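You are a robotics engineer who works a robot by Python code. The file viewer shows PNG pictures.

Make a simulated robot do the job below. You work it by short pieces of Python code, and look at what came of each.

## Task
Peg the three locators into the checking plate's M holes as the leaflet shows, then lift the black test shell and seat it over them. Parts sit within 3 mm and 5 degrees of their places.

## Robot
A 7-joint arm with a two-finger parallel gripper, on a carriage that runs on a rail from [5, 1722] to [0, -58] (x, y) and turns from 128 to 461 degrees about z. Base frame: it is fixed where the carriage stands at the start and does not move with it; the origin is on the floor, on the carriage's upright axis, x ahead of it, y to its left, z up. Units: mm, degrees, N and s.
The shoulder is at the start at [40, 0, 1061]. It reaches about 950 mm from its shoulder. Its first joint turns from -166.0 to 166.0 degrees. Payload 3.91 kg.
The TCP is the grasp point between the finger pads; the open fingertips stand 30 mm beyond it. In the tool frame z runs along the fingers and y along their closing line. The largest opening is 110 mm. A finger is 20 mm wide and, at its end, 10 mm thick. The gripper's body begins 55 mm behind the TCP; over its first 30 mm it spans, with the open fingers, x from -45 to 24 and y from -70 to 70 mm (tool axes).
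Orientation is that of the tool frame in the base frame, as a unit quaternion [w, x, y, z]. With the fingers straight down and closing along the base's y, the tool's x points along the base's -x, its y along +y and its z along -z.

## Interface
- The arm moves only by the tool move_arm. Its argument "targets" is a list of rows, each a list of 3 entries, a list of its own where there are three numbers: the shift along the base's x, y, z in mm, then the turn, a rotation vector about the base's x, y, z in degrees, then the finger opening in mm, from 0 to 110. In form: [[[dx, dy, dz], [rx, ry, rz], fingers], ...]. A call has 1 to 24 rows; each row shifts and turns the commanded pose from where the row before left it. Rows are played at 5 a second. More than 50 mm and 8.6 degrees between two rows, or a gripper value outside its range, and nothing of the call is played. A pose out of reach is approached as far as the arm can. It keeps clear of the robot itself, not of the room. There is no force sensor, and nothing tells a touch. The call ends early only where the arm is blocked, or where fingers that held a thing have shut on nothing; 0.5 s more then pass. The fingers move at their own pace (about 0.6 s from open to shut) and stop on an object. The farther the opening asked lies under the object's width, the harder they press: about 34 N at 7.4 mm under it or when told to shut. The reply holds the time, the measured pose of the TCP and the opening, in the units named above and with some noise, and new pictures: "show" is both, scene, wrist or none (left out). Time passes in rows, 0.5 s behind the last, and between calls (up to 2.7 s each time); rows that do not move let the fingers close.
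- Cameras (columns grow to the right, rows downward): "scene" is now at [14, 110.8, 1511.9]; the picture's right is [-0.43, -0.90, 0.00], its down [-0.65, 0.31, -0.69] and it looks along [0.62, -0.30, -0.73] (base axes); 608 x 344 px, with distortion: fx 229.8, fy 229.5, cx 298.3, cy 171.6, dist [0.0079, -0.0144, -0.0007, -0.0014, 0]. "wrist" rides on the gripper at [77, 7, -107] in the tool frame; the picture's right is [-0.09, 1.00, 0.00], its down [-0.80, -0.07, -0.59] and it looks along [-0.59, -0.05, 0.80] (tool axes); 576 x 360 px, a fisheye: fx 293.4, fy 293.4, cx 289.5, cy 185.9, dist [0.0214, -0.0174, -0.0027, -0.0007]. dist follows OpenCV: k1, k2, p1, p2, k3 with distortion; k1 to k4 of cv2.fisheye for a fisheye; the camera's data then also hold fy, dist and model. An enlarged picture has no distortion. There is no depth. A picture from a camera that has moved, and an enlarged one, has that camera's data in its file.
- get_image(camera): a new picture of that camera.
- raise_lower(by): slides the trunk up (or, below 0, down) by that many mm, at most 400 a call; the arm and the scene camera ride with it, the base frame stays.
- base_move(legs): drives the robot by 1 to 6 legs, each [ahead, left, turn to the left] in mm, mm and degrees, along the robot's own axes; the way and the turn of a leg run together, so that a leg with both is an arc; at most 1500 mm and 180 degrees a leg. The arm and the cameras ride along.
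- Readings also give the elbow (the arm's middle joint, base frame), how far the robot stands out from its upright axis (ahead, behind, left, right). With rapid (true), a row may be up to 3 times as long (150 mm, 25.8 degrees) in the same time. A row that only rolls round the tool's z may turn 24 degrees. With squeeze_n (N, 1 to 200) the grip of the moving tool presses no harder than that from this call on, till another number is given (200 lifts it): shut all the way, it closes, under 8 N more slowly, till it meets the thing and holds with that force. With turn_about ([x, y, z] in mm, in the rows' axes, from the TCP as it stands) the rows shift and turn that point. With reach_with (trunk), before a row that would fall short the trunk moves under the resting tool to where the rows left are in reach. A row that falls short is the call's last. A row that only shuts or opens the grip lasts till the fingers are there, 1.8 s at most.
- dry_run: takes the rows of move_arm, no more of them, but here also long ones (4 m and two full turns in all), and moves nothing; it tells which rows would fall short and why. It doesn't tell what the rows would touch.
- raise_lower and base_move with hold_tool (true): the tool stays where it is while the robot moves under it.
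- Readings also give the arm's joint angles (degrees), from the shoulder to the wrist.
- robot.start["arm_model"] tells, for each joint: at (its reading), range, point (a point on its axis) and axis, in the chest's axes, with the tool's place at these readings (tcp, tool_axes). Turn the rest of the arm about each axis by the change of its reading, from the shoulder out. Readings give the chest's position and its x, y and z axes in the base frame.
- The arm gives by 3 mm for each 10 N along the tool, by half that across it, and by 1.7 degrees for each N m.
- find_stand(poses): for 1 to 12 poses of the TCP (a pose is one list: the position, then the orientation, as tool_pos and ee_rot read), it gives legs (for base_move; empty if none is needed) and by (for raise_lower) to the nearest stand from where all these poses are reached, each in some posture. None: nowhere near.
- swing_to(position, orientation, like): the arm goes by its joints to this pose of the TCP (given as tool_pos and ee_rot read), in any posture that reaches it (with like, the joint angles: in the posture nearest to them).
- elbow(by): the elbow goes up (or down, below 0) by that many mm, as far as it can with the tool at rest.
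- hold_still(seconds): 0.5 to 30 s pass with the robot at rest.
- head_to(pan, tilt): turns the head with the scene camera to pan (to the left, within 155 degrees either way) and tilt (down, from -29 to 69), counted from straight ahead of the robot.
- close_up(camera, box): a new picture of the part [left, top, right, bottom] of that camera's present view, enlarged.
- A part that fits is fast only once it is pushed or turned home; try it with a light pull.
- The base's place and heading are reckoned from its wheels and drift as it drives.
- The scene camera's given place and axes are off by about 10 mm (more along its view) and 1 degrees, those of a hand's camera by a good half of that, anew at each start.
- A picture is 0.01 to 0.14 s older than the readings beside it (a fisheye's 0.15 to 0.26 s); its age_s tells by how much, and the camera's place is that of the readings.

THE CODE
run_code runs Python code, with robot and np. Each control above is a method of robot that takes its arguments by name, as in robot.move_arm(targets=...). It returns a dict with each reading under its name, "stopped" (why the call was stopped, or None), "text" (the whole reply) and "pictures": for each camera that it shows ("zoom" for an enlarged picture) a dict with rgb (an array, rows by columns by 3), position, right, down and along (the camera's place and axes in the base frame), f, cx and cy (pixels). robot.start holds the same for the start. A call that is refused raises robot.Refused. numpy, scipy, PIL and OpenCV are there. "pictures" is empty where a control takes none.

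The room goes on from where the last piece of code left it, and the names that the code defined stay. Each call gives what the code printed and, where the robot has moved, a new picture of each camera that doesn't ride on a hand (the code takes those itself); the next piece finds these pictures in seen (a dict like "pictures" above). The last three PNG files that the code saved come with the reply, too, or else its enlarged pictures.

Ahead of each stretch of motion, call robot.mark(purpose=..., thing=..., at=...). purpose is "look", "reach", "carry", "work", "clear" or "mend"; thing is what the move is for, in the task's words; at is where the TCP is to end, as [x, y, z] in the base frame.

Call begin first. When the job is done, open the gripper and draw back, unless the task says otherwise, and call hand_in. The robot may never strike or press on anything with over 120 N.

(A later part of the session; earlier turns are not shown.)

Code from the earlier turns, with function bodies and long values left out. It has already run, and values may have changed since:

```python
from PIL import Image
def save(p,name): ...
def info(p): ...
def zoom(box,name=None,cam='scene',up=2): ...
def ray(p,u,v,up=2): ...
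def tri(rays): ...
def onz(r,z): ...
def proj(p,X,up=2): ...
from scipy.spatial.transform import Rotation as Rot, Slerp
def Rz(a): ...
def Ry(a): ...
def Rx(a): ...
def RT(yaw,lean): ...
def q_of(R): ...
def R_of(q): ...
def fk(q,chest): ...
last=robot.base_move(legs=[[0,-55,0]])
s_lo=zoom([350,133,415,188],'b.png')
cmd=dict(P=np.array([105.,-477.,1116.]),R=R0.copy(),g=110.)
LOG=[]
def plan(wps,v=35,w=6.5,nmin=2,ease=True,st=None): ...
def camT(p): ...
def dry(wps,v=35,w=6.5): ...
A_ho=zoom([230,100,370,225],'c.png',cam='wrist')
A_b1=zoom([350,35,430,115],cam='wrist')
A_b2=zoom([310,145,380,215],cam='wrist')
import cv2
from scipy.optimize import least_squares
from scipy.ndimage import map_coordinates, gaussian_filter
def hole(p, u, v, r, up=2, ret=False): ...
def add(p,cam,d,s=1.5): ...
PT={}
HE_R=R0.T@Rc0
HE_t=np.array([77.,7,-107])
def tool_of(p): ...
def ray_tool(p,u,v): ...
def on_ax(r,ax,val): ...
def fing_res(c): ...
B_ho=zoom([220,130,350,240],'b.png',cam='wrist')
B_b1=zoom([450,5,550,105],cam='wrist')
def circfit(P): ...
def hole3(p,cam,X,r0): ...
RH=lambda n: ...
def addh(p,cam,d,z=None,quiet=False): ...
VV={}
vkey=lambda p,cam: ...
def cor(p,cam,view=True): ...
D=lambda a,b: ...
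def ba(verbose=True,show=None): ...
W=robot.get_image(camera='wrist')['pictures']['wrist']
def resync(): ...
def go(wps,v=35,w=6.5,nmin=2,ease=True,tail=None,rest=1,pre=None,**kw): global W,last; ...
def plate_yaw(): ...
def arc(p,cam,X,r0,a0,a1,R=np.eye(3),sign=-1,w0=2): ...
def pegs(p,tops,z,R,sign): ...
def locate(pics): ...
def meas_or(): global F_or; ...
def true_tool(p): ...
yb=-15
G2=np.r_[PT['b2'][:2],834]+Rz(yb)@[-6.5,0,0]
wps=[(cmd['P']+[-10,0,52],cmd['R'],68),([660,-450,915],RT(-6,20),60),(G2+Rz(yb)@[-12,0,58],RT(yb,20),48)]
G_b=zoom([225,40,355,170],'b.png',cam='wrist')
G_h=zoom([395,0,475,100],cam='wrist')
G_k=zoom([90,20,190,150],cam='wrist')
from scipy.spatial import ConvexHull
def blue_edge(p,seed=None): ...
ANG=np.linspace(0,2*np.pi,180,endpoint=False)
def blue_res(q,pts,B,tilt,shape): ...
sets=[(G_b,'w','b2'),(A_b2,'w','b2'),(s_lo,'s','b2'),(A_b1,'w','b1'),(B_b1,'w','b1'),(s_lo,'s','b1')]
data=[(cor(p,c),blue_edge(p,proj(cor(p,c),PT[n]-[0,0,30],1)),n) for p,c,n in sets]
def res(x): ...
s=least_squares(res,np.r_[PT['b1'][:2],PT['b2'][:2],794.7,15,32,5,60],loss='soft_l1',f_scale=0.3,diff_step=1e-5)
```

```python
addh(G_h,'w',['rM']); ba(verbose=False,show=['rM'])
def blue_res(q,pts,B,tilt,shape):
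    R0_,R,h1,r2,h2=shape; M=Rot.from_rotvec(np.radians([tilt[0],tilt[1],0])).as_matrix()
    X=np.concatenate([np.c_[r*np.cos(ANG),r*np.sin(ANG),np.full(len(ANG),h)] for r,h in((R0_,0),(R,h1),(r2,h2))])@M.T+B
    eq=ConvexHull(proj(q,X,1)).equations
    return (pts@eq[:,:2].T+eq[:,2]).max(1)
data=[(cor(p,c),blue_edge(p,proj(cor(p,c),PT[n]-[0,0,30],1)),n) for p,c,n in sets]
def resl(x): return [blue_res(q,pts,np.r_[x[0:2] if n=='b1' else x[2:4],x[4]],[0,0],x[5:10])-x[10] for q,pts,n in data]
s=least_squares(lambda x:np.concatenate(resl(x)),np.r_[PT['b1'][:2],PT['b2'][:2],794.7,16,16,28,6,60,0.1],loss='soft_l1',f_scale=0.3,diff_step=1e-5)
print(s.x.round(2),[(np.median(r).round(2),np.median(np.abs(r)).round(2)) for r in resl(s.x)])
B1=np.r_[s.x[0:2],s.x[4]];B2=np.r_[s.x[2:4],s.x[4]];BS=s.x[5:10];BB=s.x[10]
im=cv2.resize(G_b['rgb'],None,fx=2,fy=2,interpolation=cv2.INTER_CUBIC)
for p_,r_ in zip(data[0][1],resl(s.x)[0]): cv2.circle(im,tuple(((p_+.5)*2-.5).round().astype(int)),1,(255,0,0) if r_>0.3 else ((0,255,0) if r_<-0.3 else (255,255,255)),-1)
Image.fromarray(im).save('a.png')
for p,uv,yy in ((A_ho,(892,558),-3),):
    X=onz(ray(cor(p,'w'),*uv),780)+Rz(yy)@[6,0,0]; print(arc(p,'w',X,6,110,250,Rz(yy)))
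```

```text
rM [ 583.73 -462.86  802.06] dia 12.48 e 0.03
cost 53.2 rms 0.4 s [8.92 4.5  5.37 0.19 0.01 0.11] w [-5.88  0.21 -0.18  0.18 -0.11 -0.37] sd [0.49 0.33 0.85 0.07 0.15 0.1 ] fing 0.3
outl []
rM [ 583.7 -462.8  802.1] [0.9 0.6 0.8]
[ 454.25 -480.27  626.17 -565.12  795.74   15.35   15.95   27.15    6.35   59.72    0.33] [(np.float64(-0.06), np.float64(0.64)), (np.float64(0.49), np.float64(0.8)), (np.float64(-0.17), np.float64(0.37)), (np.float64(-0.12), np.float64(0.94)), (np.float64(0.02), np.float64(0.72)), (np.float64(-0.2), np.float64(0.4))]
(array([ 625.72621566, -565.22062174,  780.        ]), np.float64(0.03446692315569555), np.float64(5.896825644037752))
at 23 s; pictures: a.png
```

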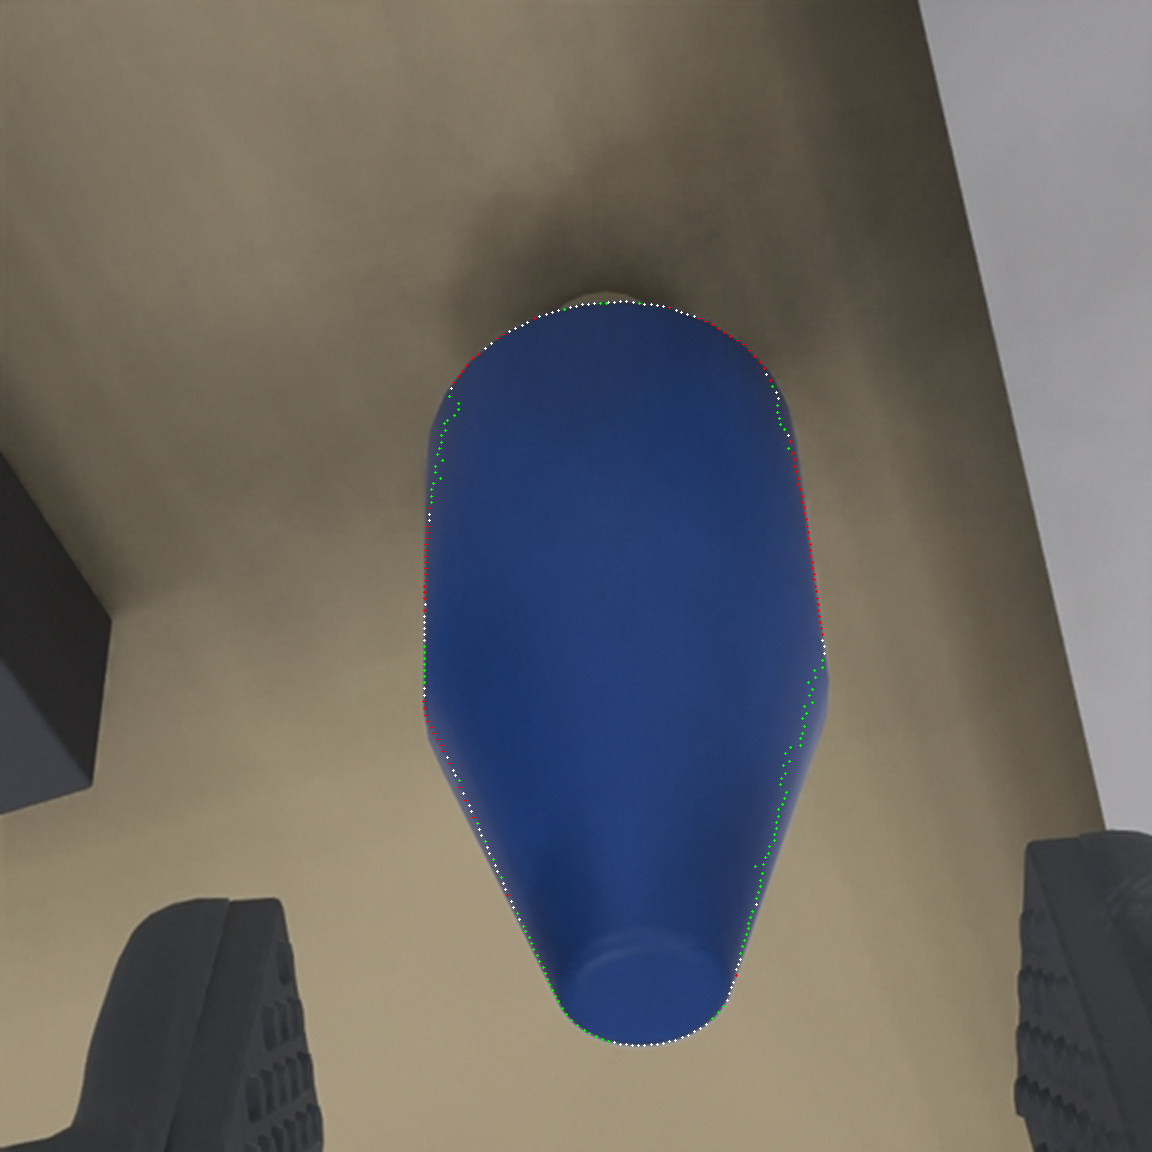

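```python
def blue_hull(q,B,tilt,shape):
    R0_,R,h1,r2,h2=shape; M=Rot.from_rotvec(np.radians([tilt[0],tilt[1],0])).as_matrix()
    X=np.concatenate([np.c_[r*np.cos(ANG),r*np.sin(ANG),np.full(len(ANG),h)] for r,h in((R0_,0),(R,h1),(r2,h2))])@M.T+B
    uv=proj(q,X,1); v=uv[ConvexHull(uv).vertices]; v=np.r_[v,v[:1]]; s=np.r_[0,np.cumsum(np.linalg.norm(np.diff(v,axis=0),axis=1))]
    t=np.linspace(0,s[-1],240,endpoint=False); return np.c_[np.interp(t,s,v[:,0]),np.interp(t,s,v[:,1])]
def edge_near(q,c,w):
    im=[gaussian_filter(q['rgb'][...,k].astype(float),0.7) for k in range(3)]
    t=np.roll(c,-1,0)-np.roll(c,1,0); n=np.c_[t[:,1],-t[:,0]]; n/=np.linalg.norm(n,axis=1)[:,None]
    if np.mean(((c-c.mean(0))*n).sum(1))<0: n=-n
    tt=np.linspace(-w,w,int(20*w)+1); S=c[:,None]+tt[None,:,None]*n[:,None]
    g=sum(np.gradient(map_coordinates(i,[S[...,1],S[...,0]],order=3,mode='nearest'),axis=1)**2 for i in im)
    k=g.argmax(1); ok=(k>0)&(k<len(tt)-1)&(c.min(1)>w)&(c[:,0]<im[0].shape[1]-w-1)&(c[:,1]<im[0].shape[0]-w-1)
    return S[np.arange(len(c)),k][ok]
x=np.r_[B1[:2],B2[:2],795.2,16,16,28,6.3,60]
for w in (4,2):
    data=[(cor(p,c),edge_near(cor(p,c),blue_hull(cor(p,c),np.r_[x[0:2] if n=='b1' else x[2:4],x[4]],[0,0],x[5:10]),w),n) for p,c,n in sets]
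    s=least_squares(lambda x:np.concatenate(resl(np.r_[x,0])),x,loss='soft_l1',f_scale=0.3,diff_step=1e-5); x=s.x
print(s.x.round(2),[(np.median(r).round(2),np.median(np.abs(r)).round(2)) for r in resl(np.r_[x,0])])
B1=np.r_[x[0:2],x[4]];B2=np.r_[x[2:4],x[4]];BS=x[5:10]
Pt,Rt=true_tool(G_b); print(Pt-cmd['P'])
cmd['P']=Pt.copy(); cmd['R']=Rt.copy()
G2=np.r_[B2[:2],833.5]+Rz(yb)@[-7,0,0]
robot.mark(purpose='reach',thing='blue locator',at=G2.round(0).tolist())
go([(G2,RT(yb,20),42)],v=20,rest=2)
H_b=zoom([210,70,380,240],'a.png',cam='wrist')
def fit_blue(p,B,tilt=(0,0),free_tilt=True,ws=(12,4,2)):
    q=cor(p,'w'); x=np.r_[B,tilt]
    for w in ws:
        pts=edge_near(q,blue_hull(q,x[:3],x[3:],BS),w)
        s=least_squares(lambda d:np.r_[blue_res(q,pts,x[:3]+d[:3]-1,x[3:]+d[3:]-1,BS),(x[3:]+d[3:]-1-tilt)/(2 if free_tilt else 0.001)],np.ones(5),loss='soft_l1',f_scale=0.3,diff_step=1e-3); x=x+s.x-1
    print('blue',x.round(2),'res',np.median(np.abs(s.fun)).round(2),len(pts)); return x
xb=fit_blue(H_b,B2); P,Rt=tool_of(H_b); print('rel',Rz(yb).T@(xb[:3]-P))
```

```text
[ 454.59 -480.17  626.55 -565.19  796.09   15.97   16.01   29.95    6.23   59.27] [(np.float64(-0.06), np.float64(0.18)), (np.float64(-0.12), np.float64(0.2)), (np.float64(-0.19), np.float64(0.19)), (np.float64(0.1), np.float64(0.26)), (np.float64(0.18), np.float64(0.24)), (np.float64(-0.2), np.float64(0.25))]
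[ 0.43300007  1.04473129 -0.53456389]
7 rows; stopped: None | pos [ 619.4 -563.6  836.6] err [-0.4 -0.2  3.1] rot err [-0.31  0.15  0.09] g 41.6 q [42.7, 69.3, -2.1, 47.8, 15.5, 46.0, -37.4] chest [-0.4, -56.3, 1060.2]
blue [ 625.86 -565.93  796.07    0.11    0.5 ] res 0.1 240
rel [  6.85792164  -0.58182769 -40.53457434]
at 24 s; pictures: scene, a.png
```

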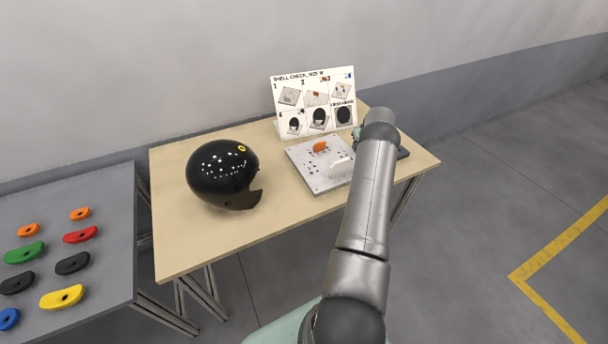

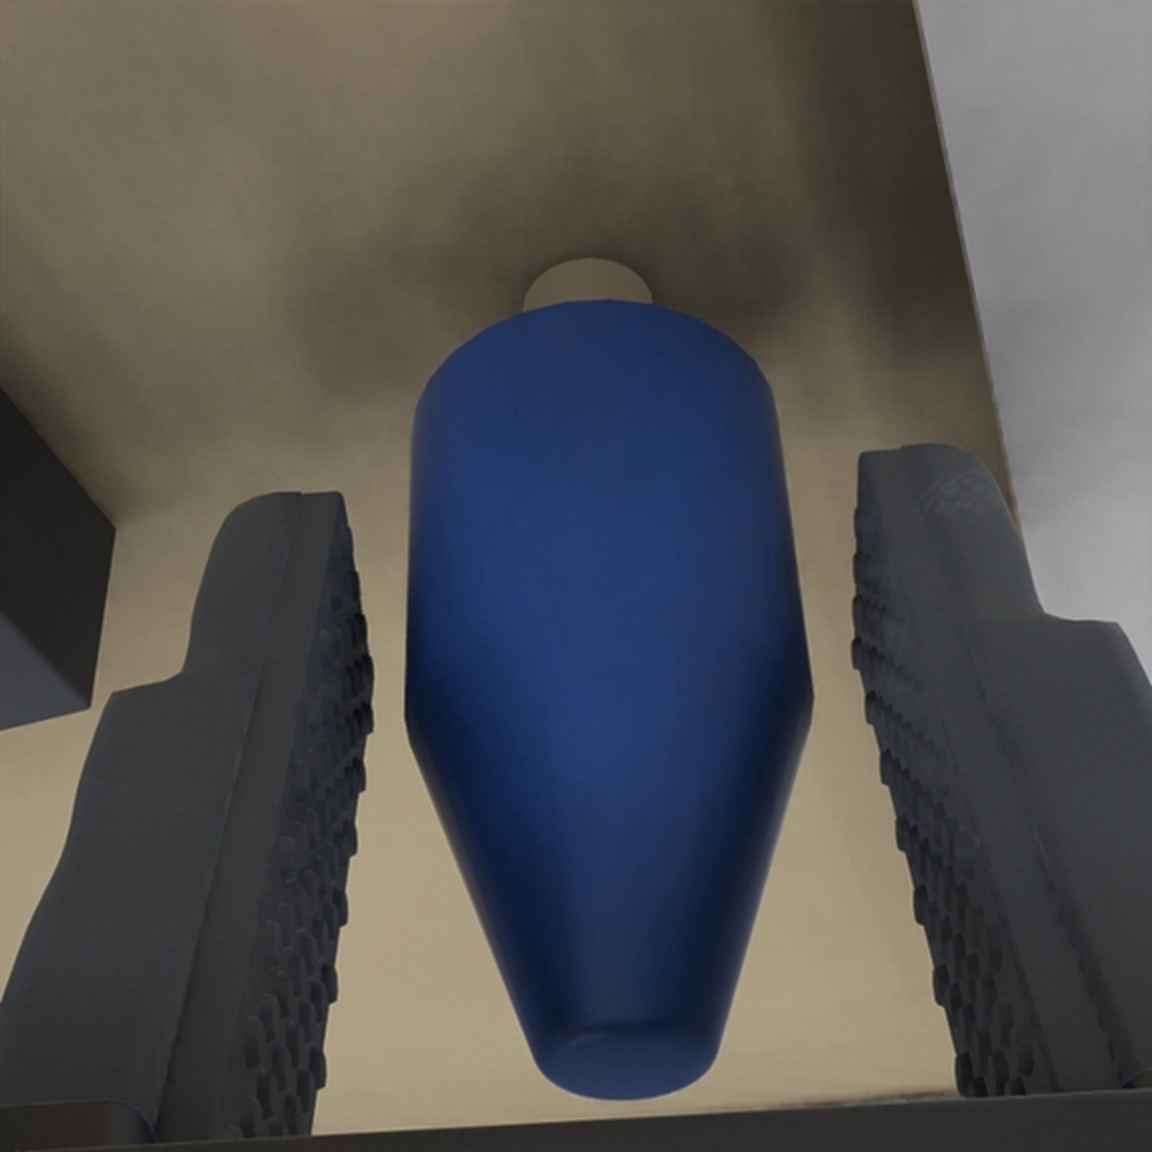

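```python
go([(cmd['P']+Rz(yb)@[0,-0.5,-1],cmd['R'],37)],nmin=1,tail=[20],rest=1)
I_b=zoom([210,70,380,240],'a.png',cam='wrist')
xb=fit_blue(I_b,B2); P,Rt=tool_of(I_b); print('rel',Rz(yb).T@(xb[:3]-P))
for L_ in (14,15,16,17):
    c,e,rf=arc(I_b,'w',xb[:3]-[0,0,L_],5.98,115,245,Rz(yb),sign=0); print(L_,(Rz(yb).T@(c-xb[:3])).round(2),round(e,3),round(rf,2))
```

```text
4 rows; stopped: None | pos [ 618.8 -562.7  834.6] err [-0.9  1.2  2.1] rot err [-0.26  0.08  0.05] g 30.5 q [42.8, 69.4, -2.1, 47.8, 15.5, 45.9, -37.5] chest [-0.5, -56.3, 1060.2]
blue [ 625.29 -564.71  795.57   -0.08    0.17] res 0.17 219
rel [  6.8340555   -0.25451236 -39.02575161]
14 [ -2.44   0.01 -14.  ] 0.024 5.86
15 [ -1.6   -0.01 -15.  ] 0.015 5.91
16 [ -0.76  -0.02 -16.  ] 0.015 5.95
17 [  0.08  -0.03 -17.  ] 0.015 6.0
at 26 s; pictures: scene, a.png
```

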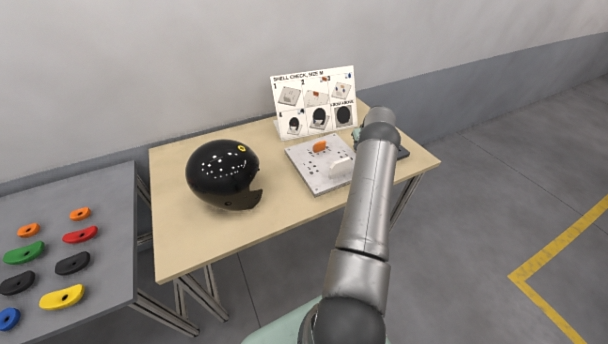

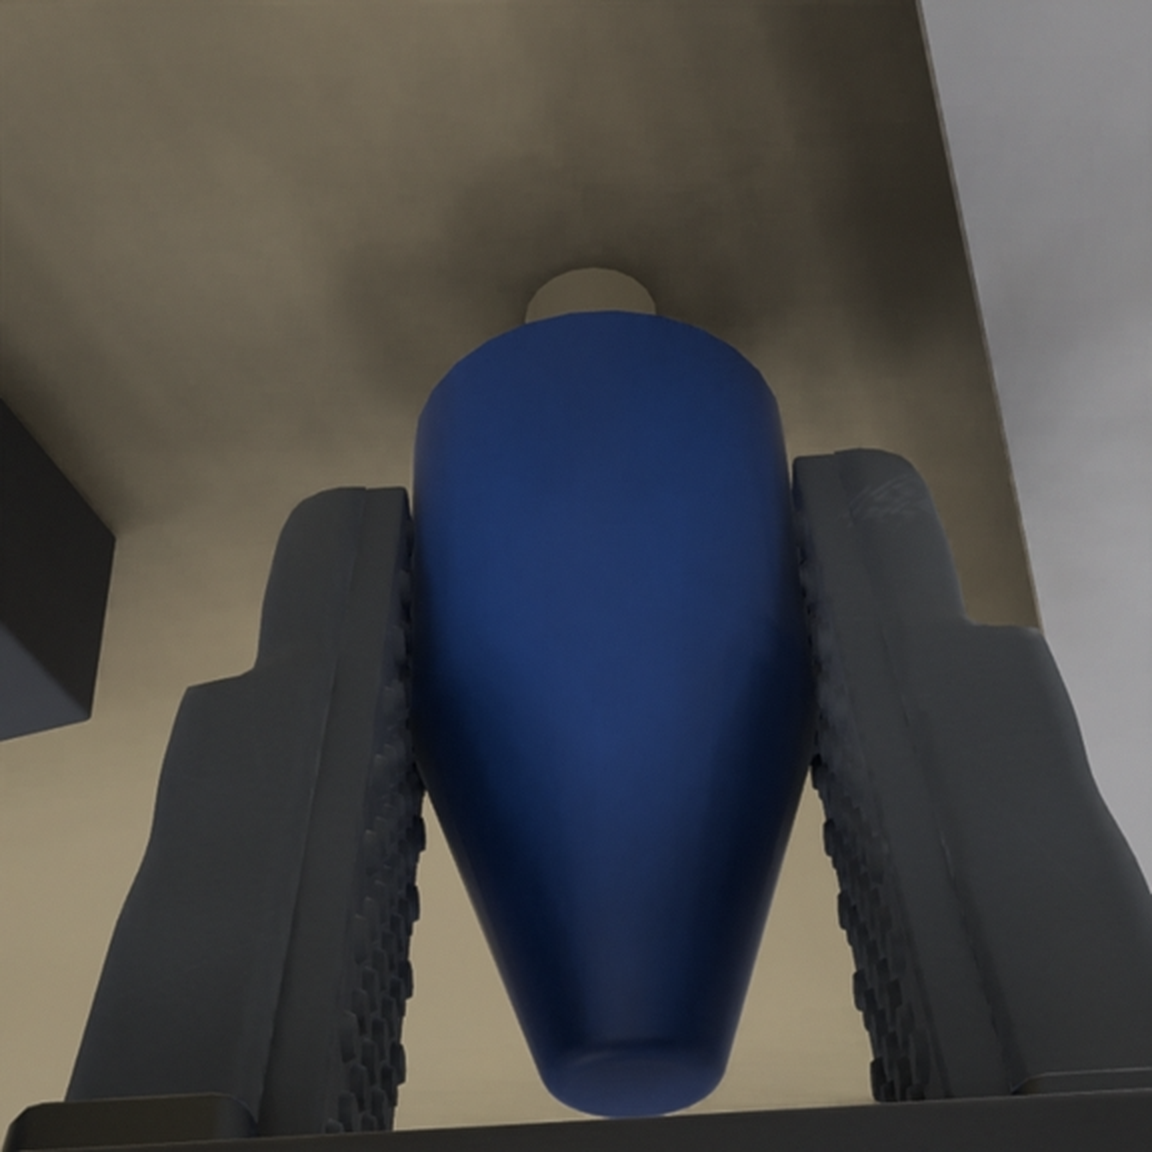

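```python
def fish(p,X):
    q=cor(p,'w'); d=np.asarray(X,float)-q['position']; v=np.array([d@q['right'],d@q['down'],d@q['along']])
    th=np.arctan2(np.hypot(v[0],v[1]),v[2]); k=p['dist']; td=th*(1+k[0]*th**2+k[1]*th**4+k[2]*th**6+k[3]*th**8) if th<1.2 else 5
    return np.array([p['cx'],p['cy']])+p['f']*td*v[:2]/np.hypot(v[0],v[1])
def RH(n): return (4.7 if n in('hL1','hM1','hS1') else 6.7) if n[0]!='k' else (5.35 if n=='k2' else 7.35)
def autoloc(names):
    pics=[]
    for n in names:
        u,v=fish(W,PT[n])
        if 12<u<564 and 8<v<235:
            pics.append((zoom([int(max(0,u-35)),int(max(0,v-35)),int(min(576,u+35)),int(v+35)],cam='wrist'),[n]))
    print([p[1][0] for p in pics]); locate(pics); return pics
autoloc(['k1','k2','k3','k4','rL','rS','hS2'])
xb=fit_blue(I_b,B2); xb=fit_blue(I_b,B2,free_tilt=False)
for p,yy,a in ((I_b,yb,65),(G_b,yb,30),(A_ho,-3,65)):
  for z in (779,780,781):
    c,e,rf=arc(p,'w',np.r_[B2[:2],z],5.98,180-a,180+a,Rz(yy),sign=-1,w0=1.2); print(z,c.round(2),round(e,3),round(rf,2))
print(PT['rM'],PT['k1']); print(tri([ray(cor(I_b,'w'),116,538),ray(cor(G_b,'w'),112,619),ray(cor(B_ho,'w'),1058,638),ray(cor(s_lo,'s'),402,180)]))
save(W,'a.png')
```

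```text
['k1', 'k2', 'k3', 'k4', 'rL', 'rS', 'hS2']
skip k1 6.7 0.07
skip k2 4.71 0.08
skip k4 6.7 0.09
view corr [-0.25  0.94  0.7  -0.05  0.08 -0.02] cost 5.6
blue [ 626.39 -565.16  796.07   -0.08    0.08] res 0.17 220
blue [ 626.39 -565.1   796.1    -0.      0.  ] res 0.23 222
779 [ 626.52 -565.22  779.  ] 0.015 5.99
780 [ 625.71 -565.    780.  ] 0.015 5.95
781 [ 624.9  -564.77  781.  ] 0.015 5.91
779 [ 626.67 -565.25  779.  ] 0.015 5.91
780 [ 626.05 -565.07  780.  ] 0.015 5.87
781 [ 625.43 -564.9   781.  ] 0.015 5.86
779 [ 626.74 -565.26  779.  ] 0.025 5.91
780 [ 625.7  -565.22  780.  ] 0.025 5.89
781 [ 624.65 -565.18  781.  ] 0.033 5.87
[ 583.73773792 -462.84451135  802.06996731] [ 608.45190771 -675.68300893  801.88344927]
(array([ 637.5, -621.5,  779.1]), [0.3, 0.2, 0.4, 0.7])
at 26 s; pictures: a.png
```

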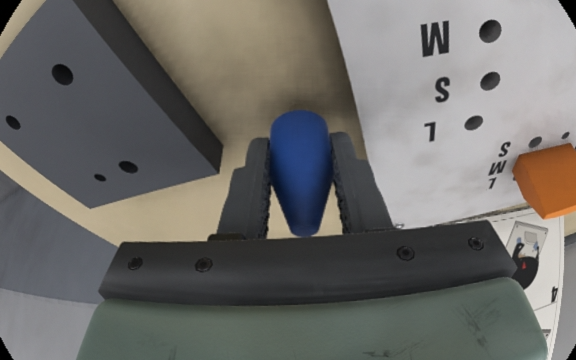

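```python
ZT=779.1
c,e,rf=arc(I_b,'w',np.r_[B2[:2],ZT],5.98,115,245,Rz(yb),sign=-1,w0=1.2)
oc,Rc=camT(cor(I_b,'w')); tipC=Rc.T@(c-oc); upC=Rc.T@[0,0,1]
Pt,Rt=true_tool(I_b); tipT=Rt.T@(c-Pt); print(tipT,Pt-cmd['P'])
yr=-8
Rf=RT(yr,20); Rtrue=Rz(yr-yb)@Rt
T=PT['rM']-Rtrue@tipT; print(T)
robot.mark(purpose='carry',thing='blue locator',at=(T-[0,0,17]).round(0).tolist())
wps=[(cmd['P']+[-1,2,36],cmd['R'],20),([600,-515,885],RT(-11,20),20),(T+[2,-5,22],Rf,20),(T+[0,0,6],Rf,20)]
go(wps,v=20,rest=2)
def meas_b(hn,names):
    global J_b
    J_b=zoom([240,60,350,170],'a.png',cam='wrist'); autoloc(names)
    oc,Rc=camT(cor(J_b,'w')); d=oc+Rc@tipC-PT[hn]; print('tip-hole',d.round(2),'axis',(np.degrees(Rc@upC)[:2]).round(2)); return d
d=meas_b('rM',['lM','lS','lL','hS1','hS2','k3','k1'])
save(W,'b.png')
```

```text
[12.68598566 -0.02588988 54.95535873] [0.16870139 0.69901231 2.57490282]
[ 576.92871558 -461.63049955  858.04487012]
12 rows; stopped: None | pos [ 576.5 -460.5  864.1] err [-0.4  1.2  0.1] rot err [-0.38 -0.3  -0.26] g 30.5 q [41.0, 50.8, 1.3, 81.8, 18.3, 31.3, -46.5] chest [-0.5, -56.3, 1060.3]
['lM', 'lS', 'lL', 'hS1', 'hS2', 'k3', 'k1']
skip lM 6.92 0.96
skip lS 7.03 0.85
skip k1 6.7 0.07
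view corr [-0.81 -0.18  0.2  -0.02  0.11 -0.04] cost 6.4
tip-hole [-0.13  0.47  5.88] axis [-0.33  0.11]
at 28 s; pictures: scene, a.png, b.png
```

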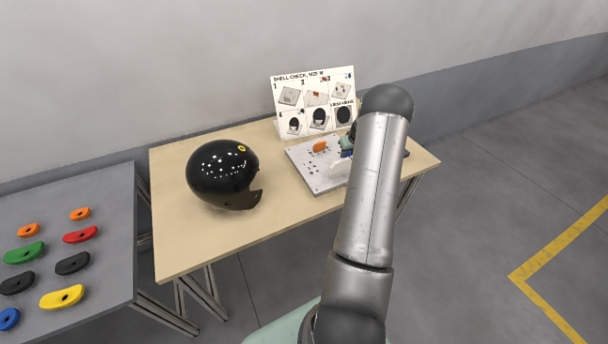

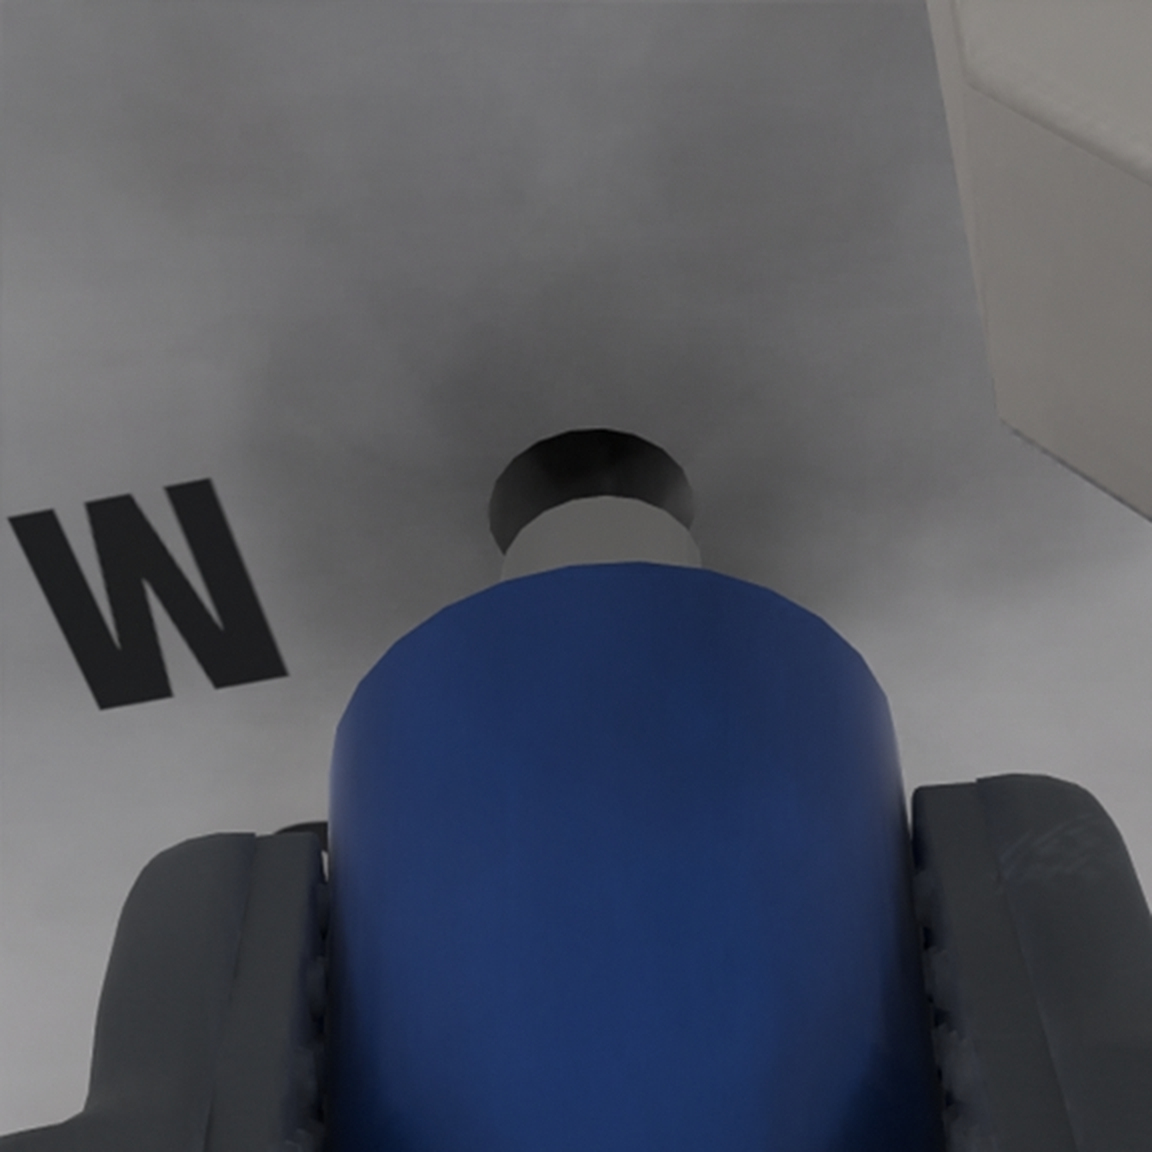

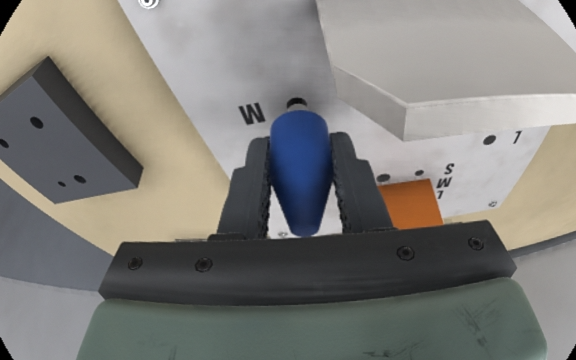

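```python
def direct(hn,yy,dz):
    h=arc(J_b,'w',PT[hn],6.24,110,250,Rz(yy),sign=1,w0=1.2)
    oc,Rc=camT(cor(J_b,'w')); t0=oc+Rc@tipC
    t=arc(J_b,'w',t0,5.98,130,230,Rz(yy),sign=-1,w0=1.0)
    print('hole',(h[0]-PT[hn]).round(2),round(h[1],3),round(h[2],2),'tip',(t[0]-t0).round(2),round(t[1],3),round(t[2],2),'diff',(t[0]-h[0]).round(2)); return t[0]-h[0]
d=direct('rM',yr,6)
robot.mark(purpose='work',thing='blue locator',at=(T-[0,0,17]).round(0).tolist())
c0=cmd['P']-np.r_[d[:2],0]
go([(c0+[0,0,-3],cmd['R'],20),(c0+[0,0,-10],cmd['R'],20)],v=2.6,ease=False,rest=2)
d=meas_b('rM',['lL','hS1','hS2','k3'])
```

```text
hole [0.04 0.02 0.  ] 0.016 6.26 tip [0.03 0.03 0.  ] 0.025 5.97 diff [-0.15  0.48  5.88]
6 rows; stopped: None | pos [ 576.7 -463.5  859.3] err [-0.4 -1.4  5.2] rot err [-0.5  -0.37 -0.22] g 30.5 q [41.2, 51.5, 1.5, 81.3, 18.3, 30.9, -46.8] chest [-0.9, -56.0, 1060.4]
['lL', 'hS1', 'hS2', 'k3']
skip lL 6.63 0.41
view corr [ 0.19 -0.13 -0.07 -0.    0.08  0.05] cost 6.2
tip-hole [ 0.11 -1.73  1.23] axis [-0.39  0.17]
at 29 s; pictures: scene, a.png
```

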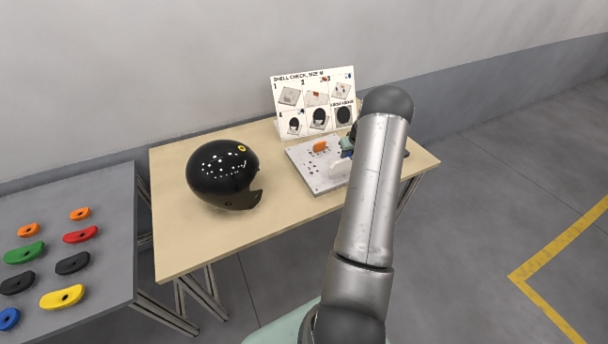

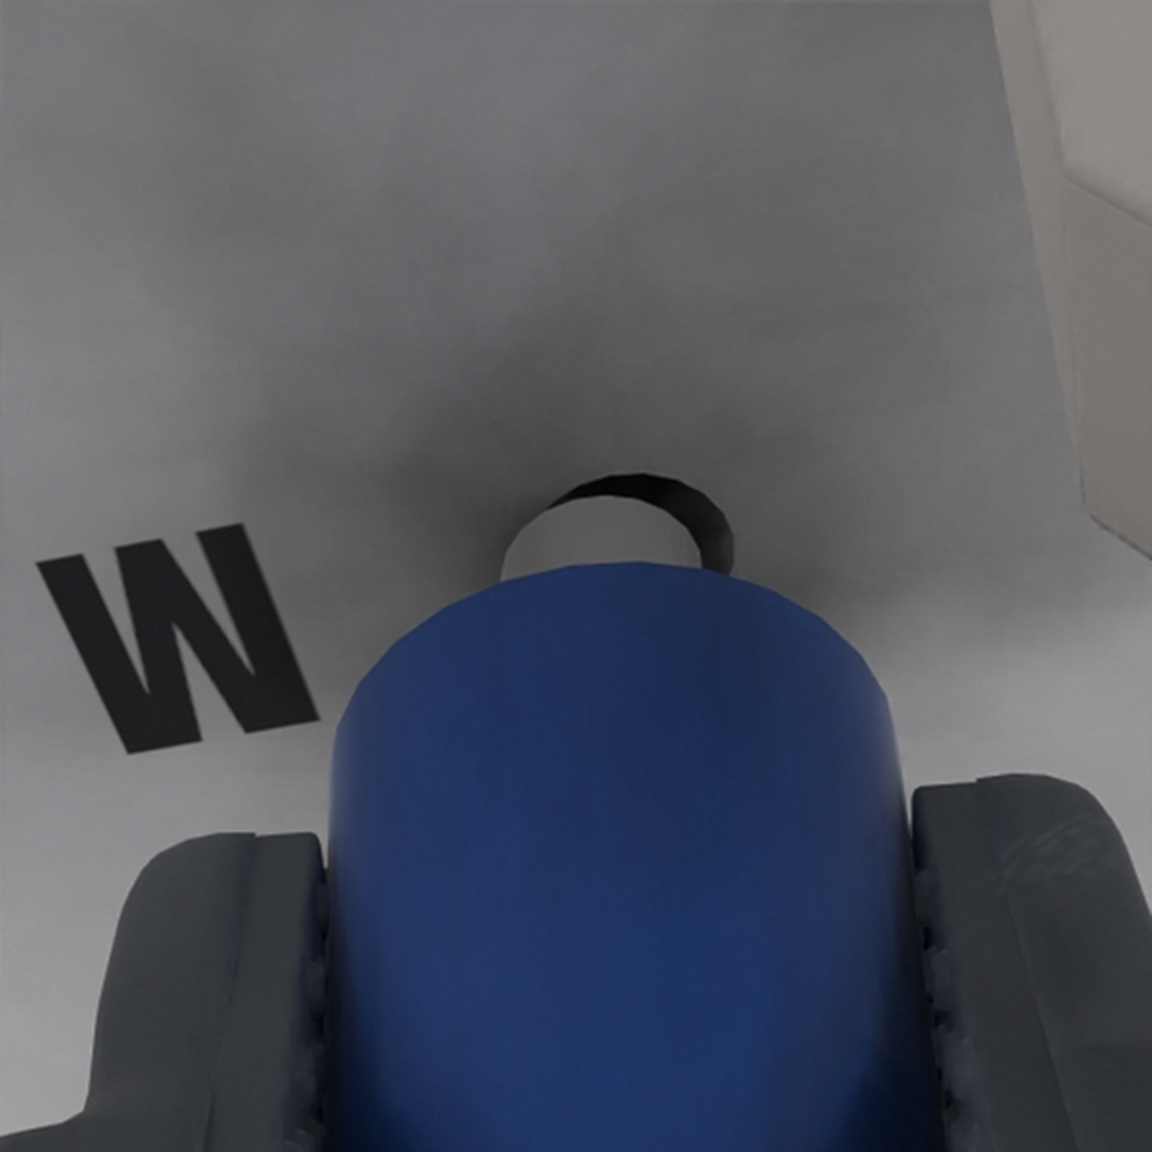

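```python
sJ=zoom([320,130,370,180],'a.png')
Image.fromarray(W['rgb']).resize((1152,720),Image.LANCZOS).save('b.png')
Pt,Rt=true_tool(J_b)
for k in ['wt_r','wtb_r','wt_l','wtb_l']: print(k,PT[k].round(1),(Rt.T@(PT[k]-Pt)).round(1))
print((Rt.T@(PT['wt_r']+[0,-16,-16]-Pt)).round(1),(Rt.T@(PT['wtb_r']+[0,-16,-16]-Pt)).round(1))
print(last['text'])
```

```text
wt_r [ 517.3 -424.8  886.1] [ 50.7  29.4 -47.8]
wtb_r [ 529.9 -425.1  886.1] [ 39.   30.9 -43.4]
wt_l [ 516.6 -357.5  886.1] [ 60.2  95.9 -51.8]
wtb_l [ 529.3 -357.5  886.1] [ 48.4  97.6 -47.4]
[ 54.2  13.7 -31.9] [ 42.5  15.2 -27.6]
clock: 29.4
tool_pos: [574.4, -463.2, 859.5]
ee_rot: [0.176, 0.07, 0.982, -0.016]
gripper_width: 30.5
joint angles: [41.2, 51.5, 1.5, 81.3, 18.3, 30.9, -46.8]
elbow: [280.7, -265.7, 1270.4]
joints allow a turn about the tool's z of: [250.0, -170.0]
trunk travel left (down, up): [-506.0, 84.0]
robot x, y, heading: [-1.1, -57.7, -0.1]
stands out: [600.0, 209.0, 1988.0, 462.0]
chest position: [-0.9, -56.0, 1060.4]
chest axes: [[1.0, 0.0, 0.0005], [0.0, 1.0, -0.0003], [-0.0005, 0.0003, 1.0]]
head pan, tilt: [-25.7, 46.5]
at 29 s; pictures: a.png, b.png
```

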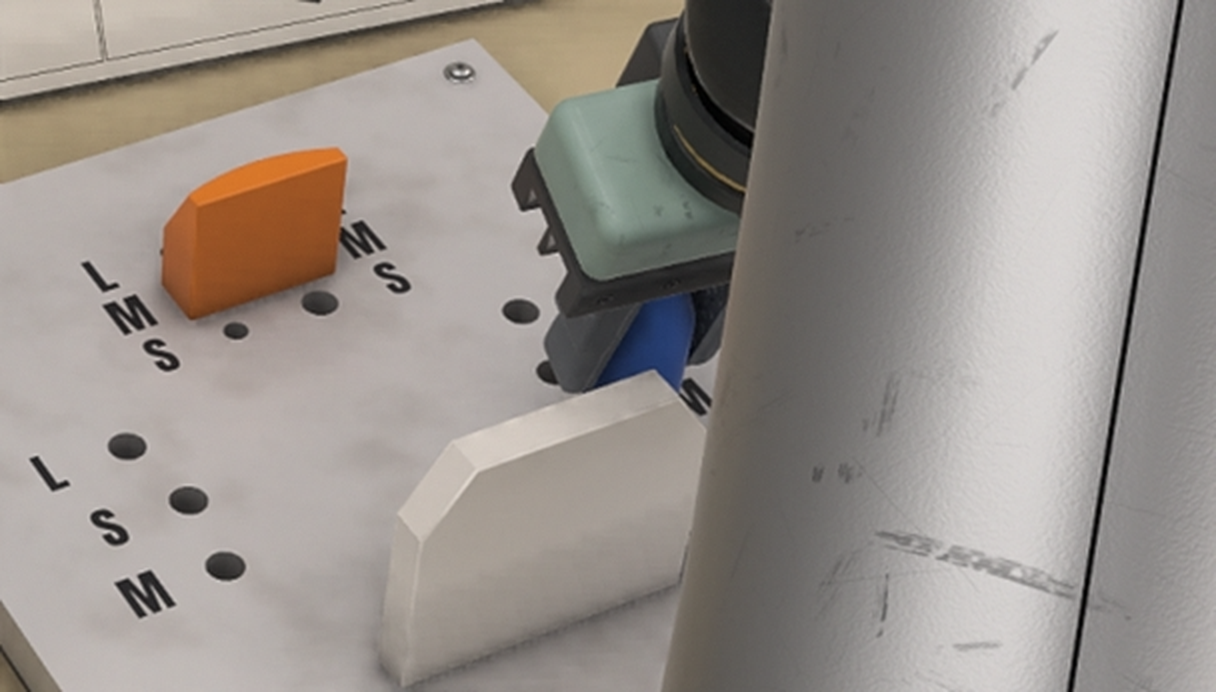

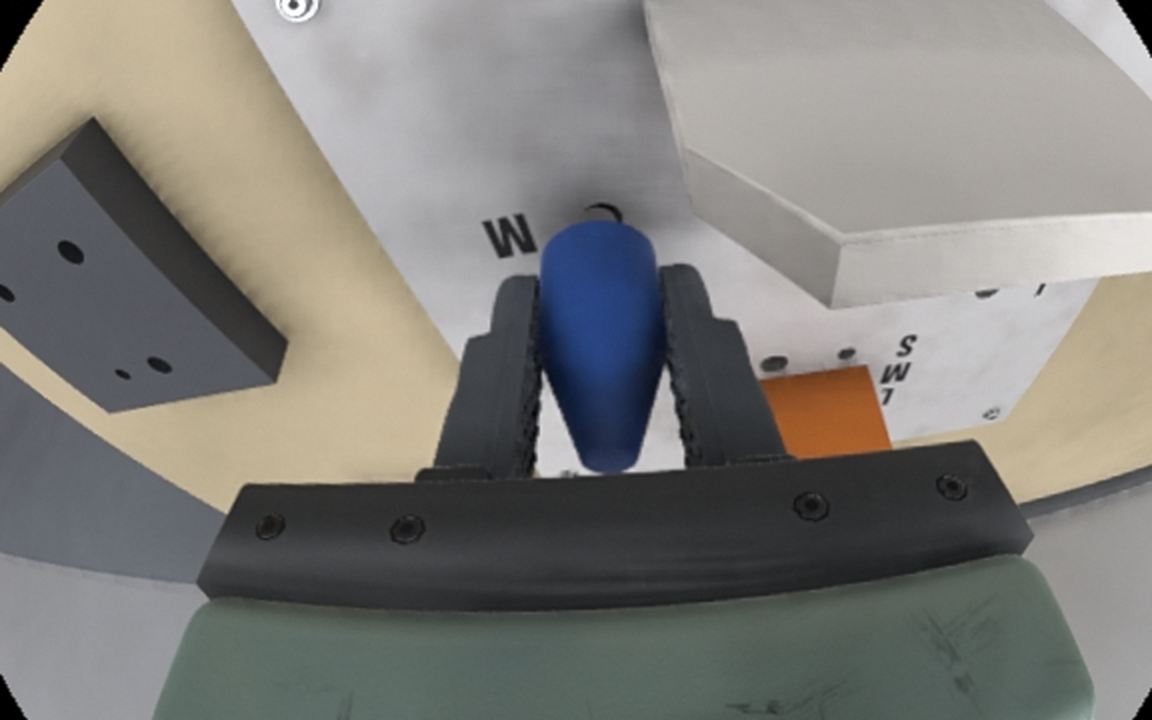

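```python
robot.mark(purpose='mend',thing='blue locator',at=(T).round(0).tolist())
go([(cmd['P']+[0,0.3,4.5],cmd['R'],20),(cmd['P']+[-0.1,1.6,4.8],cmd['R'],20)],v=3,ease=False,rest=2)
d=meas_b('rM',['lL','hS1','hS2','k3'])
```

```text
4 rows; stopped: None | pos [ 574.6 -461.3  859.4] err [-2.4 -0.7  0.5] rot err [-0.36 -0.28 -0.33] g 30.5 q [41.1, 51.1, 1.5, 81.8, 18.3, 30.9, -46.7] chest [-0.5, -56.3, 1060.3]
['lL', 'hS1', 'hS2', 'k3']
skip lL 6.29 1.1
skip k3 6.72 0.06
view corr [ 0.47  0.77  0.02 -0.02  0.01 -0.03] cost 2.0
tip-hole [-1.54  0.53  2.03] axis [-0.29  0.13]
at 30 s; pictures: scene, a.png
```

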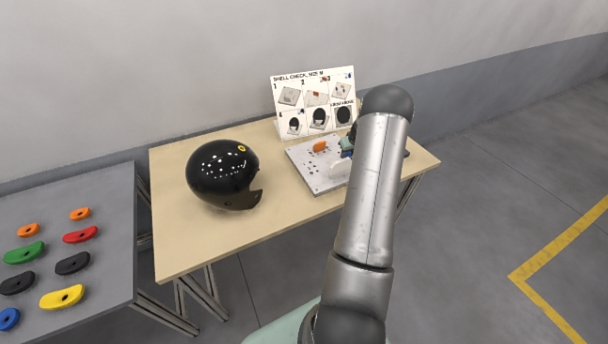

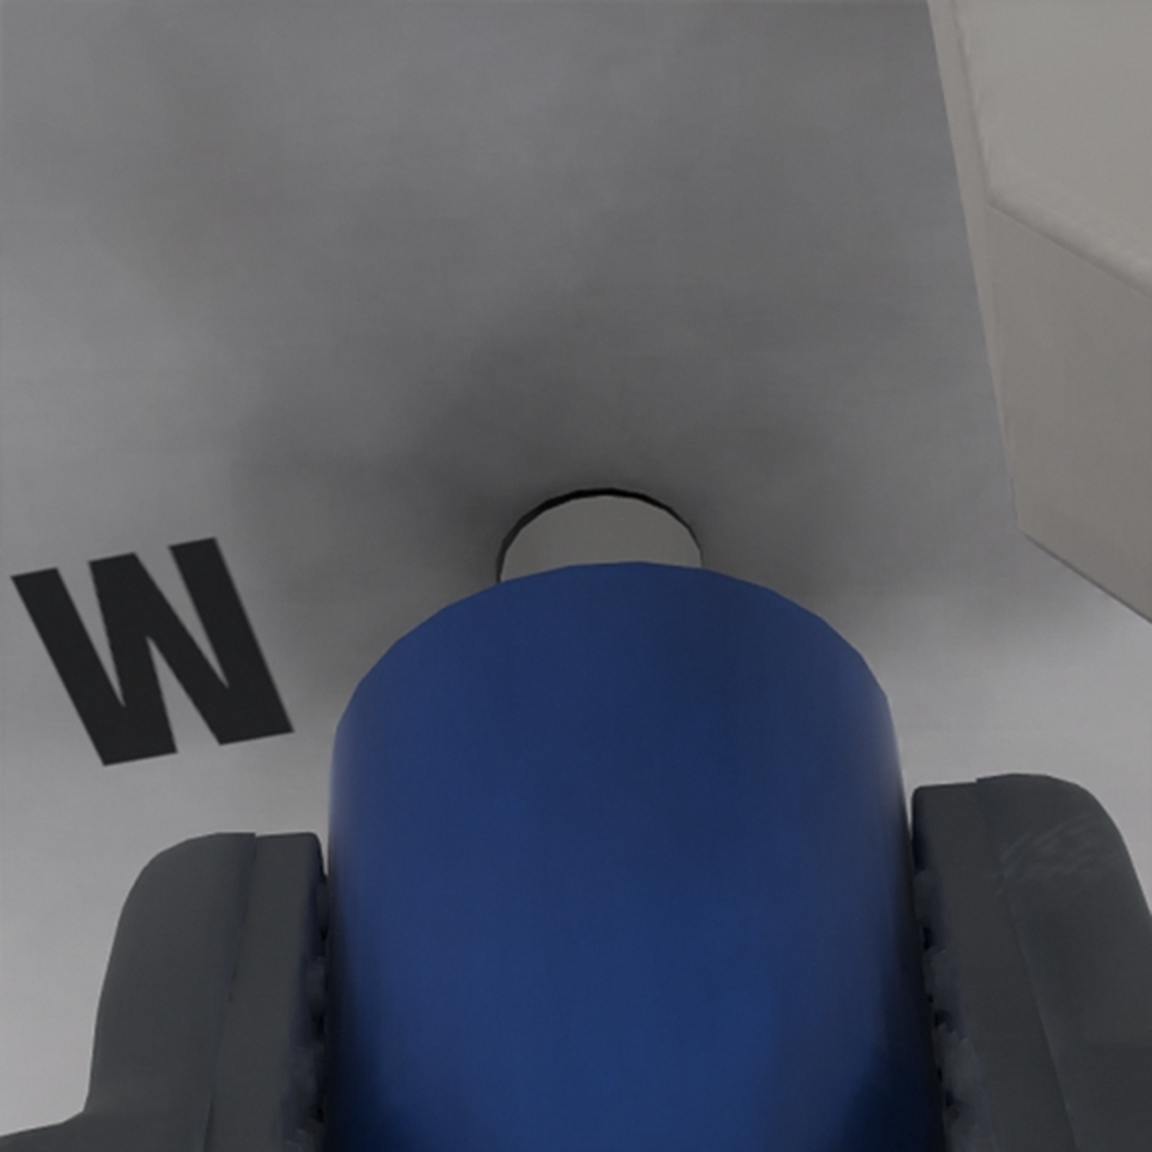

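```python
def locate(pics):
    key=vkey(pics[0][0],'w'); VV.setdefault(key,np.zeros(6)); ob=[]
    for p,ns in pics:
        for n in ns:
            c,r,e,uv=hole3(p,'w',PT[n],RH(n))
            if e<0.1 and abs(r-(RH(n)-0.45))<(0.15 if n[0]!='k' else 0.3): ob.append((p,n,uv))
            else: print('skip',n,round(r,2),round(e,2))
    def res(v):
        VV[key]=v
        return np.r_[np.concatenate([(proj(cor(p,'w'),PT[n])-uv)/(0.8 if n[0]!='k' else 1.5) for p,n,uv in ob]),v/[1,1,1,.06,.06,.06]]
    s=least_squares(res,np.zeros(6)); VV[key]=s.x; print('view corr',s.x.round(2),'cost',round(2*s.cost,1),'sd',np.sqrt(np.diag(np.linalg.inv(s.jac.T@s.jac)))[:3].round(2))
d=meas_b('rM',['hS1','hS2','k3','k1','k2'])
for L in LOG[-3:]: print(L['cmd']['P'].round(1),L['P'],fk(L['q'],np.array([-.5,-56.3,1060.3]))[0].round(1))
```

```text
['hS1', 'hS2', 'k3', 'k1', 'k2']
view corr [ 0.46  0.89  0.5  -0.02  0.05 -0.1 ] cost 6.9 sd [0.26 0.21 0.1 ]
tip-hole [-1.07  0.51  1.86] axis [-0.29  0.16]
[ 576.9 -461.6  864. ] [ 575.1 -459.7  864.8] [ 574.8 -460.1  863.1]
[ 577.1 -462.1  854. ] [ 574.4 -463.2  859.5] [ 576.2 -462.3  858.4]
[ 577.  -460.5  858.8] [ 575.7 -461.1  861.2] [ 575.3 -459.9  860.1]
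at 30 s; pictures: a.png
```

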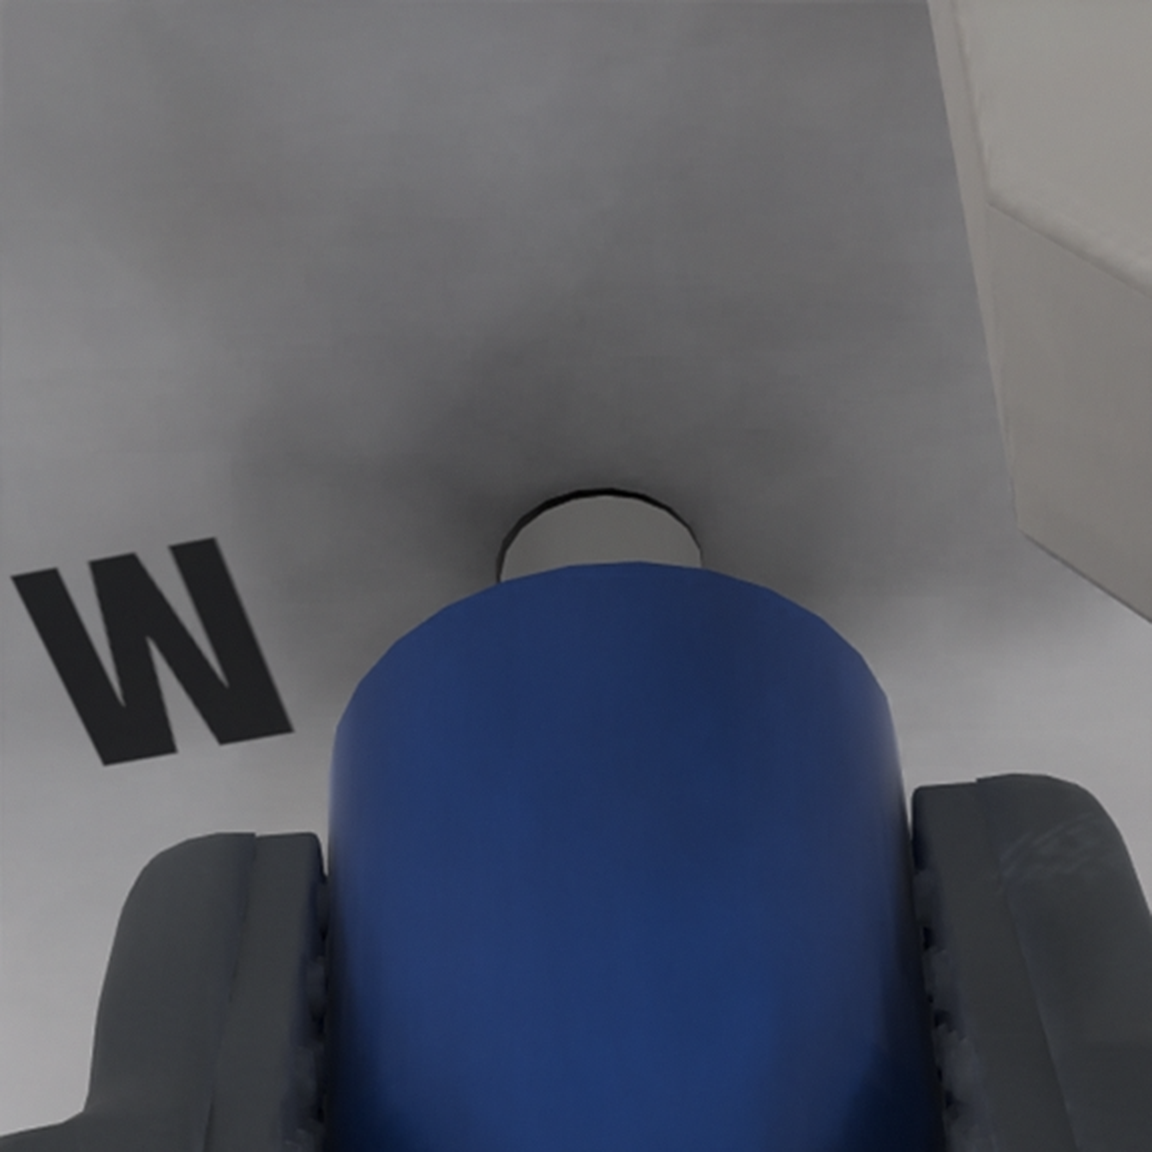

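```python
robot.mark(purpose='work',thing='blue locator',at=(T-[0,0,17]).round(0).tolist())
go([(cmd['P']+[0.3,-0.3,-4],cmd['R'],20)],v=1.5,ease=False,rest=2)
d=meas_b('rM',['hS1','hS2','k3','k1','k2'])
```

```text
5 rows; stopped: None | pos [ 575.7 -460.9  856.4] err [-1.6 -0.1  1.5] rot err [-0.33 -0.36 -0.18] g 30.5 q [41.2, 51.5, 1.6, 81.8, 18.4, 30.5, -46.9] chest [-0.4, -56.4, 1060.3]
['hS1', 'hS2', 'k3', 'k1', 'k2']
skip k2 4.73 0.12
view corr [-0.36  0.03  0.53 -0.02  0.02 -0.02] cost 3.1 sd [0.27 0.21 0.1 ]
tip-hole [-0.44  0.23 -1.84] axis [-0.38  0.09]
at 32 s; pictures: scene, a.png
```

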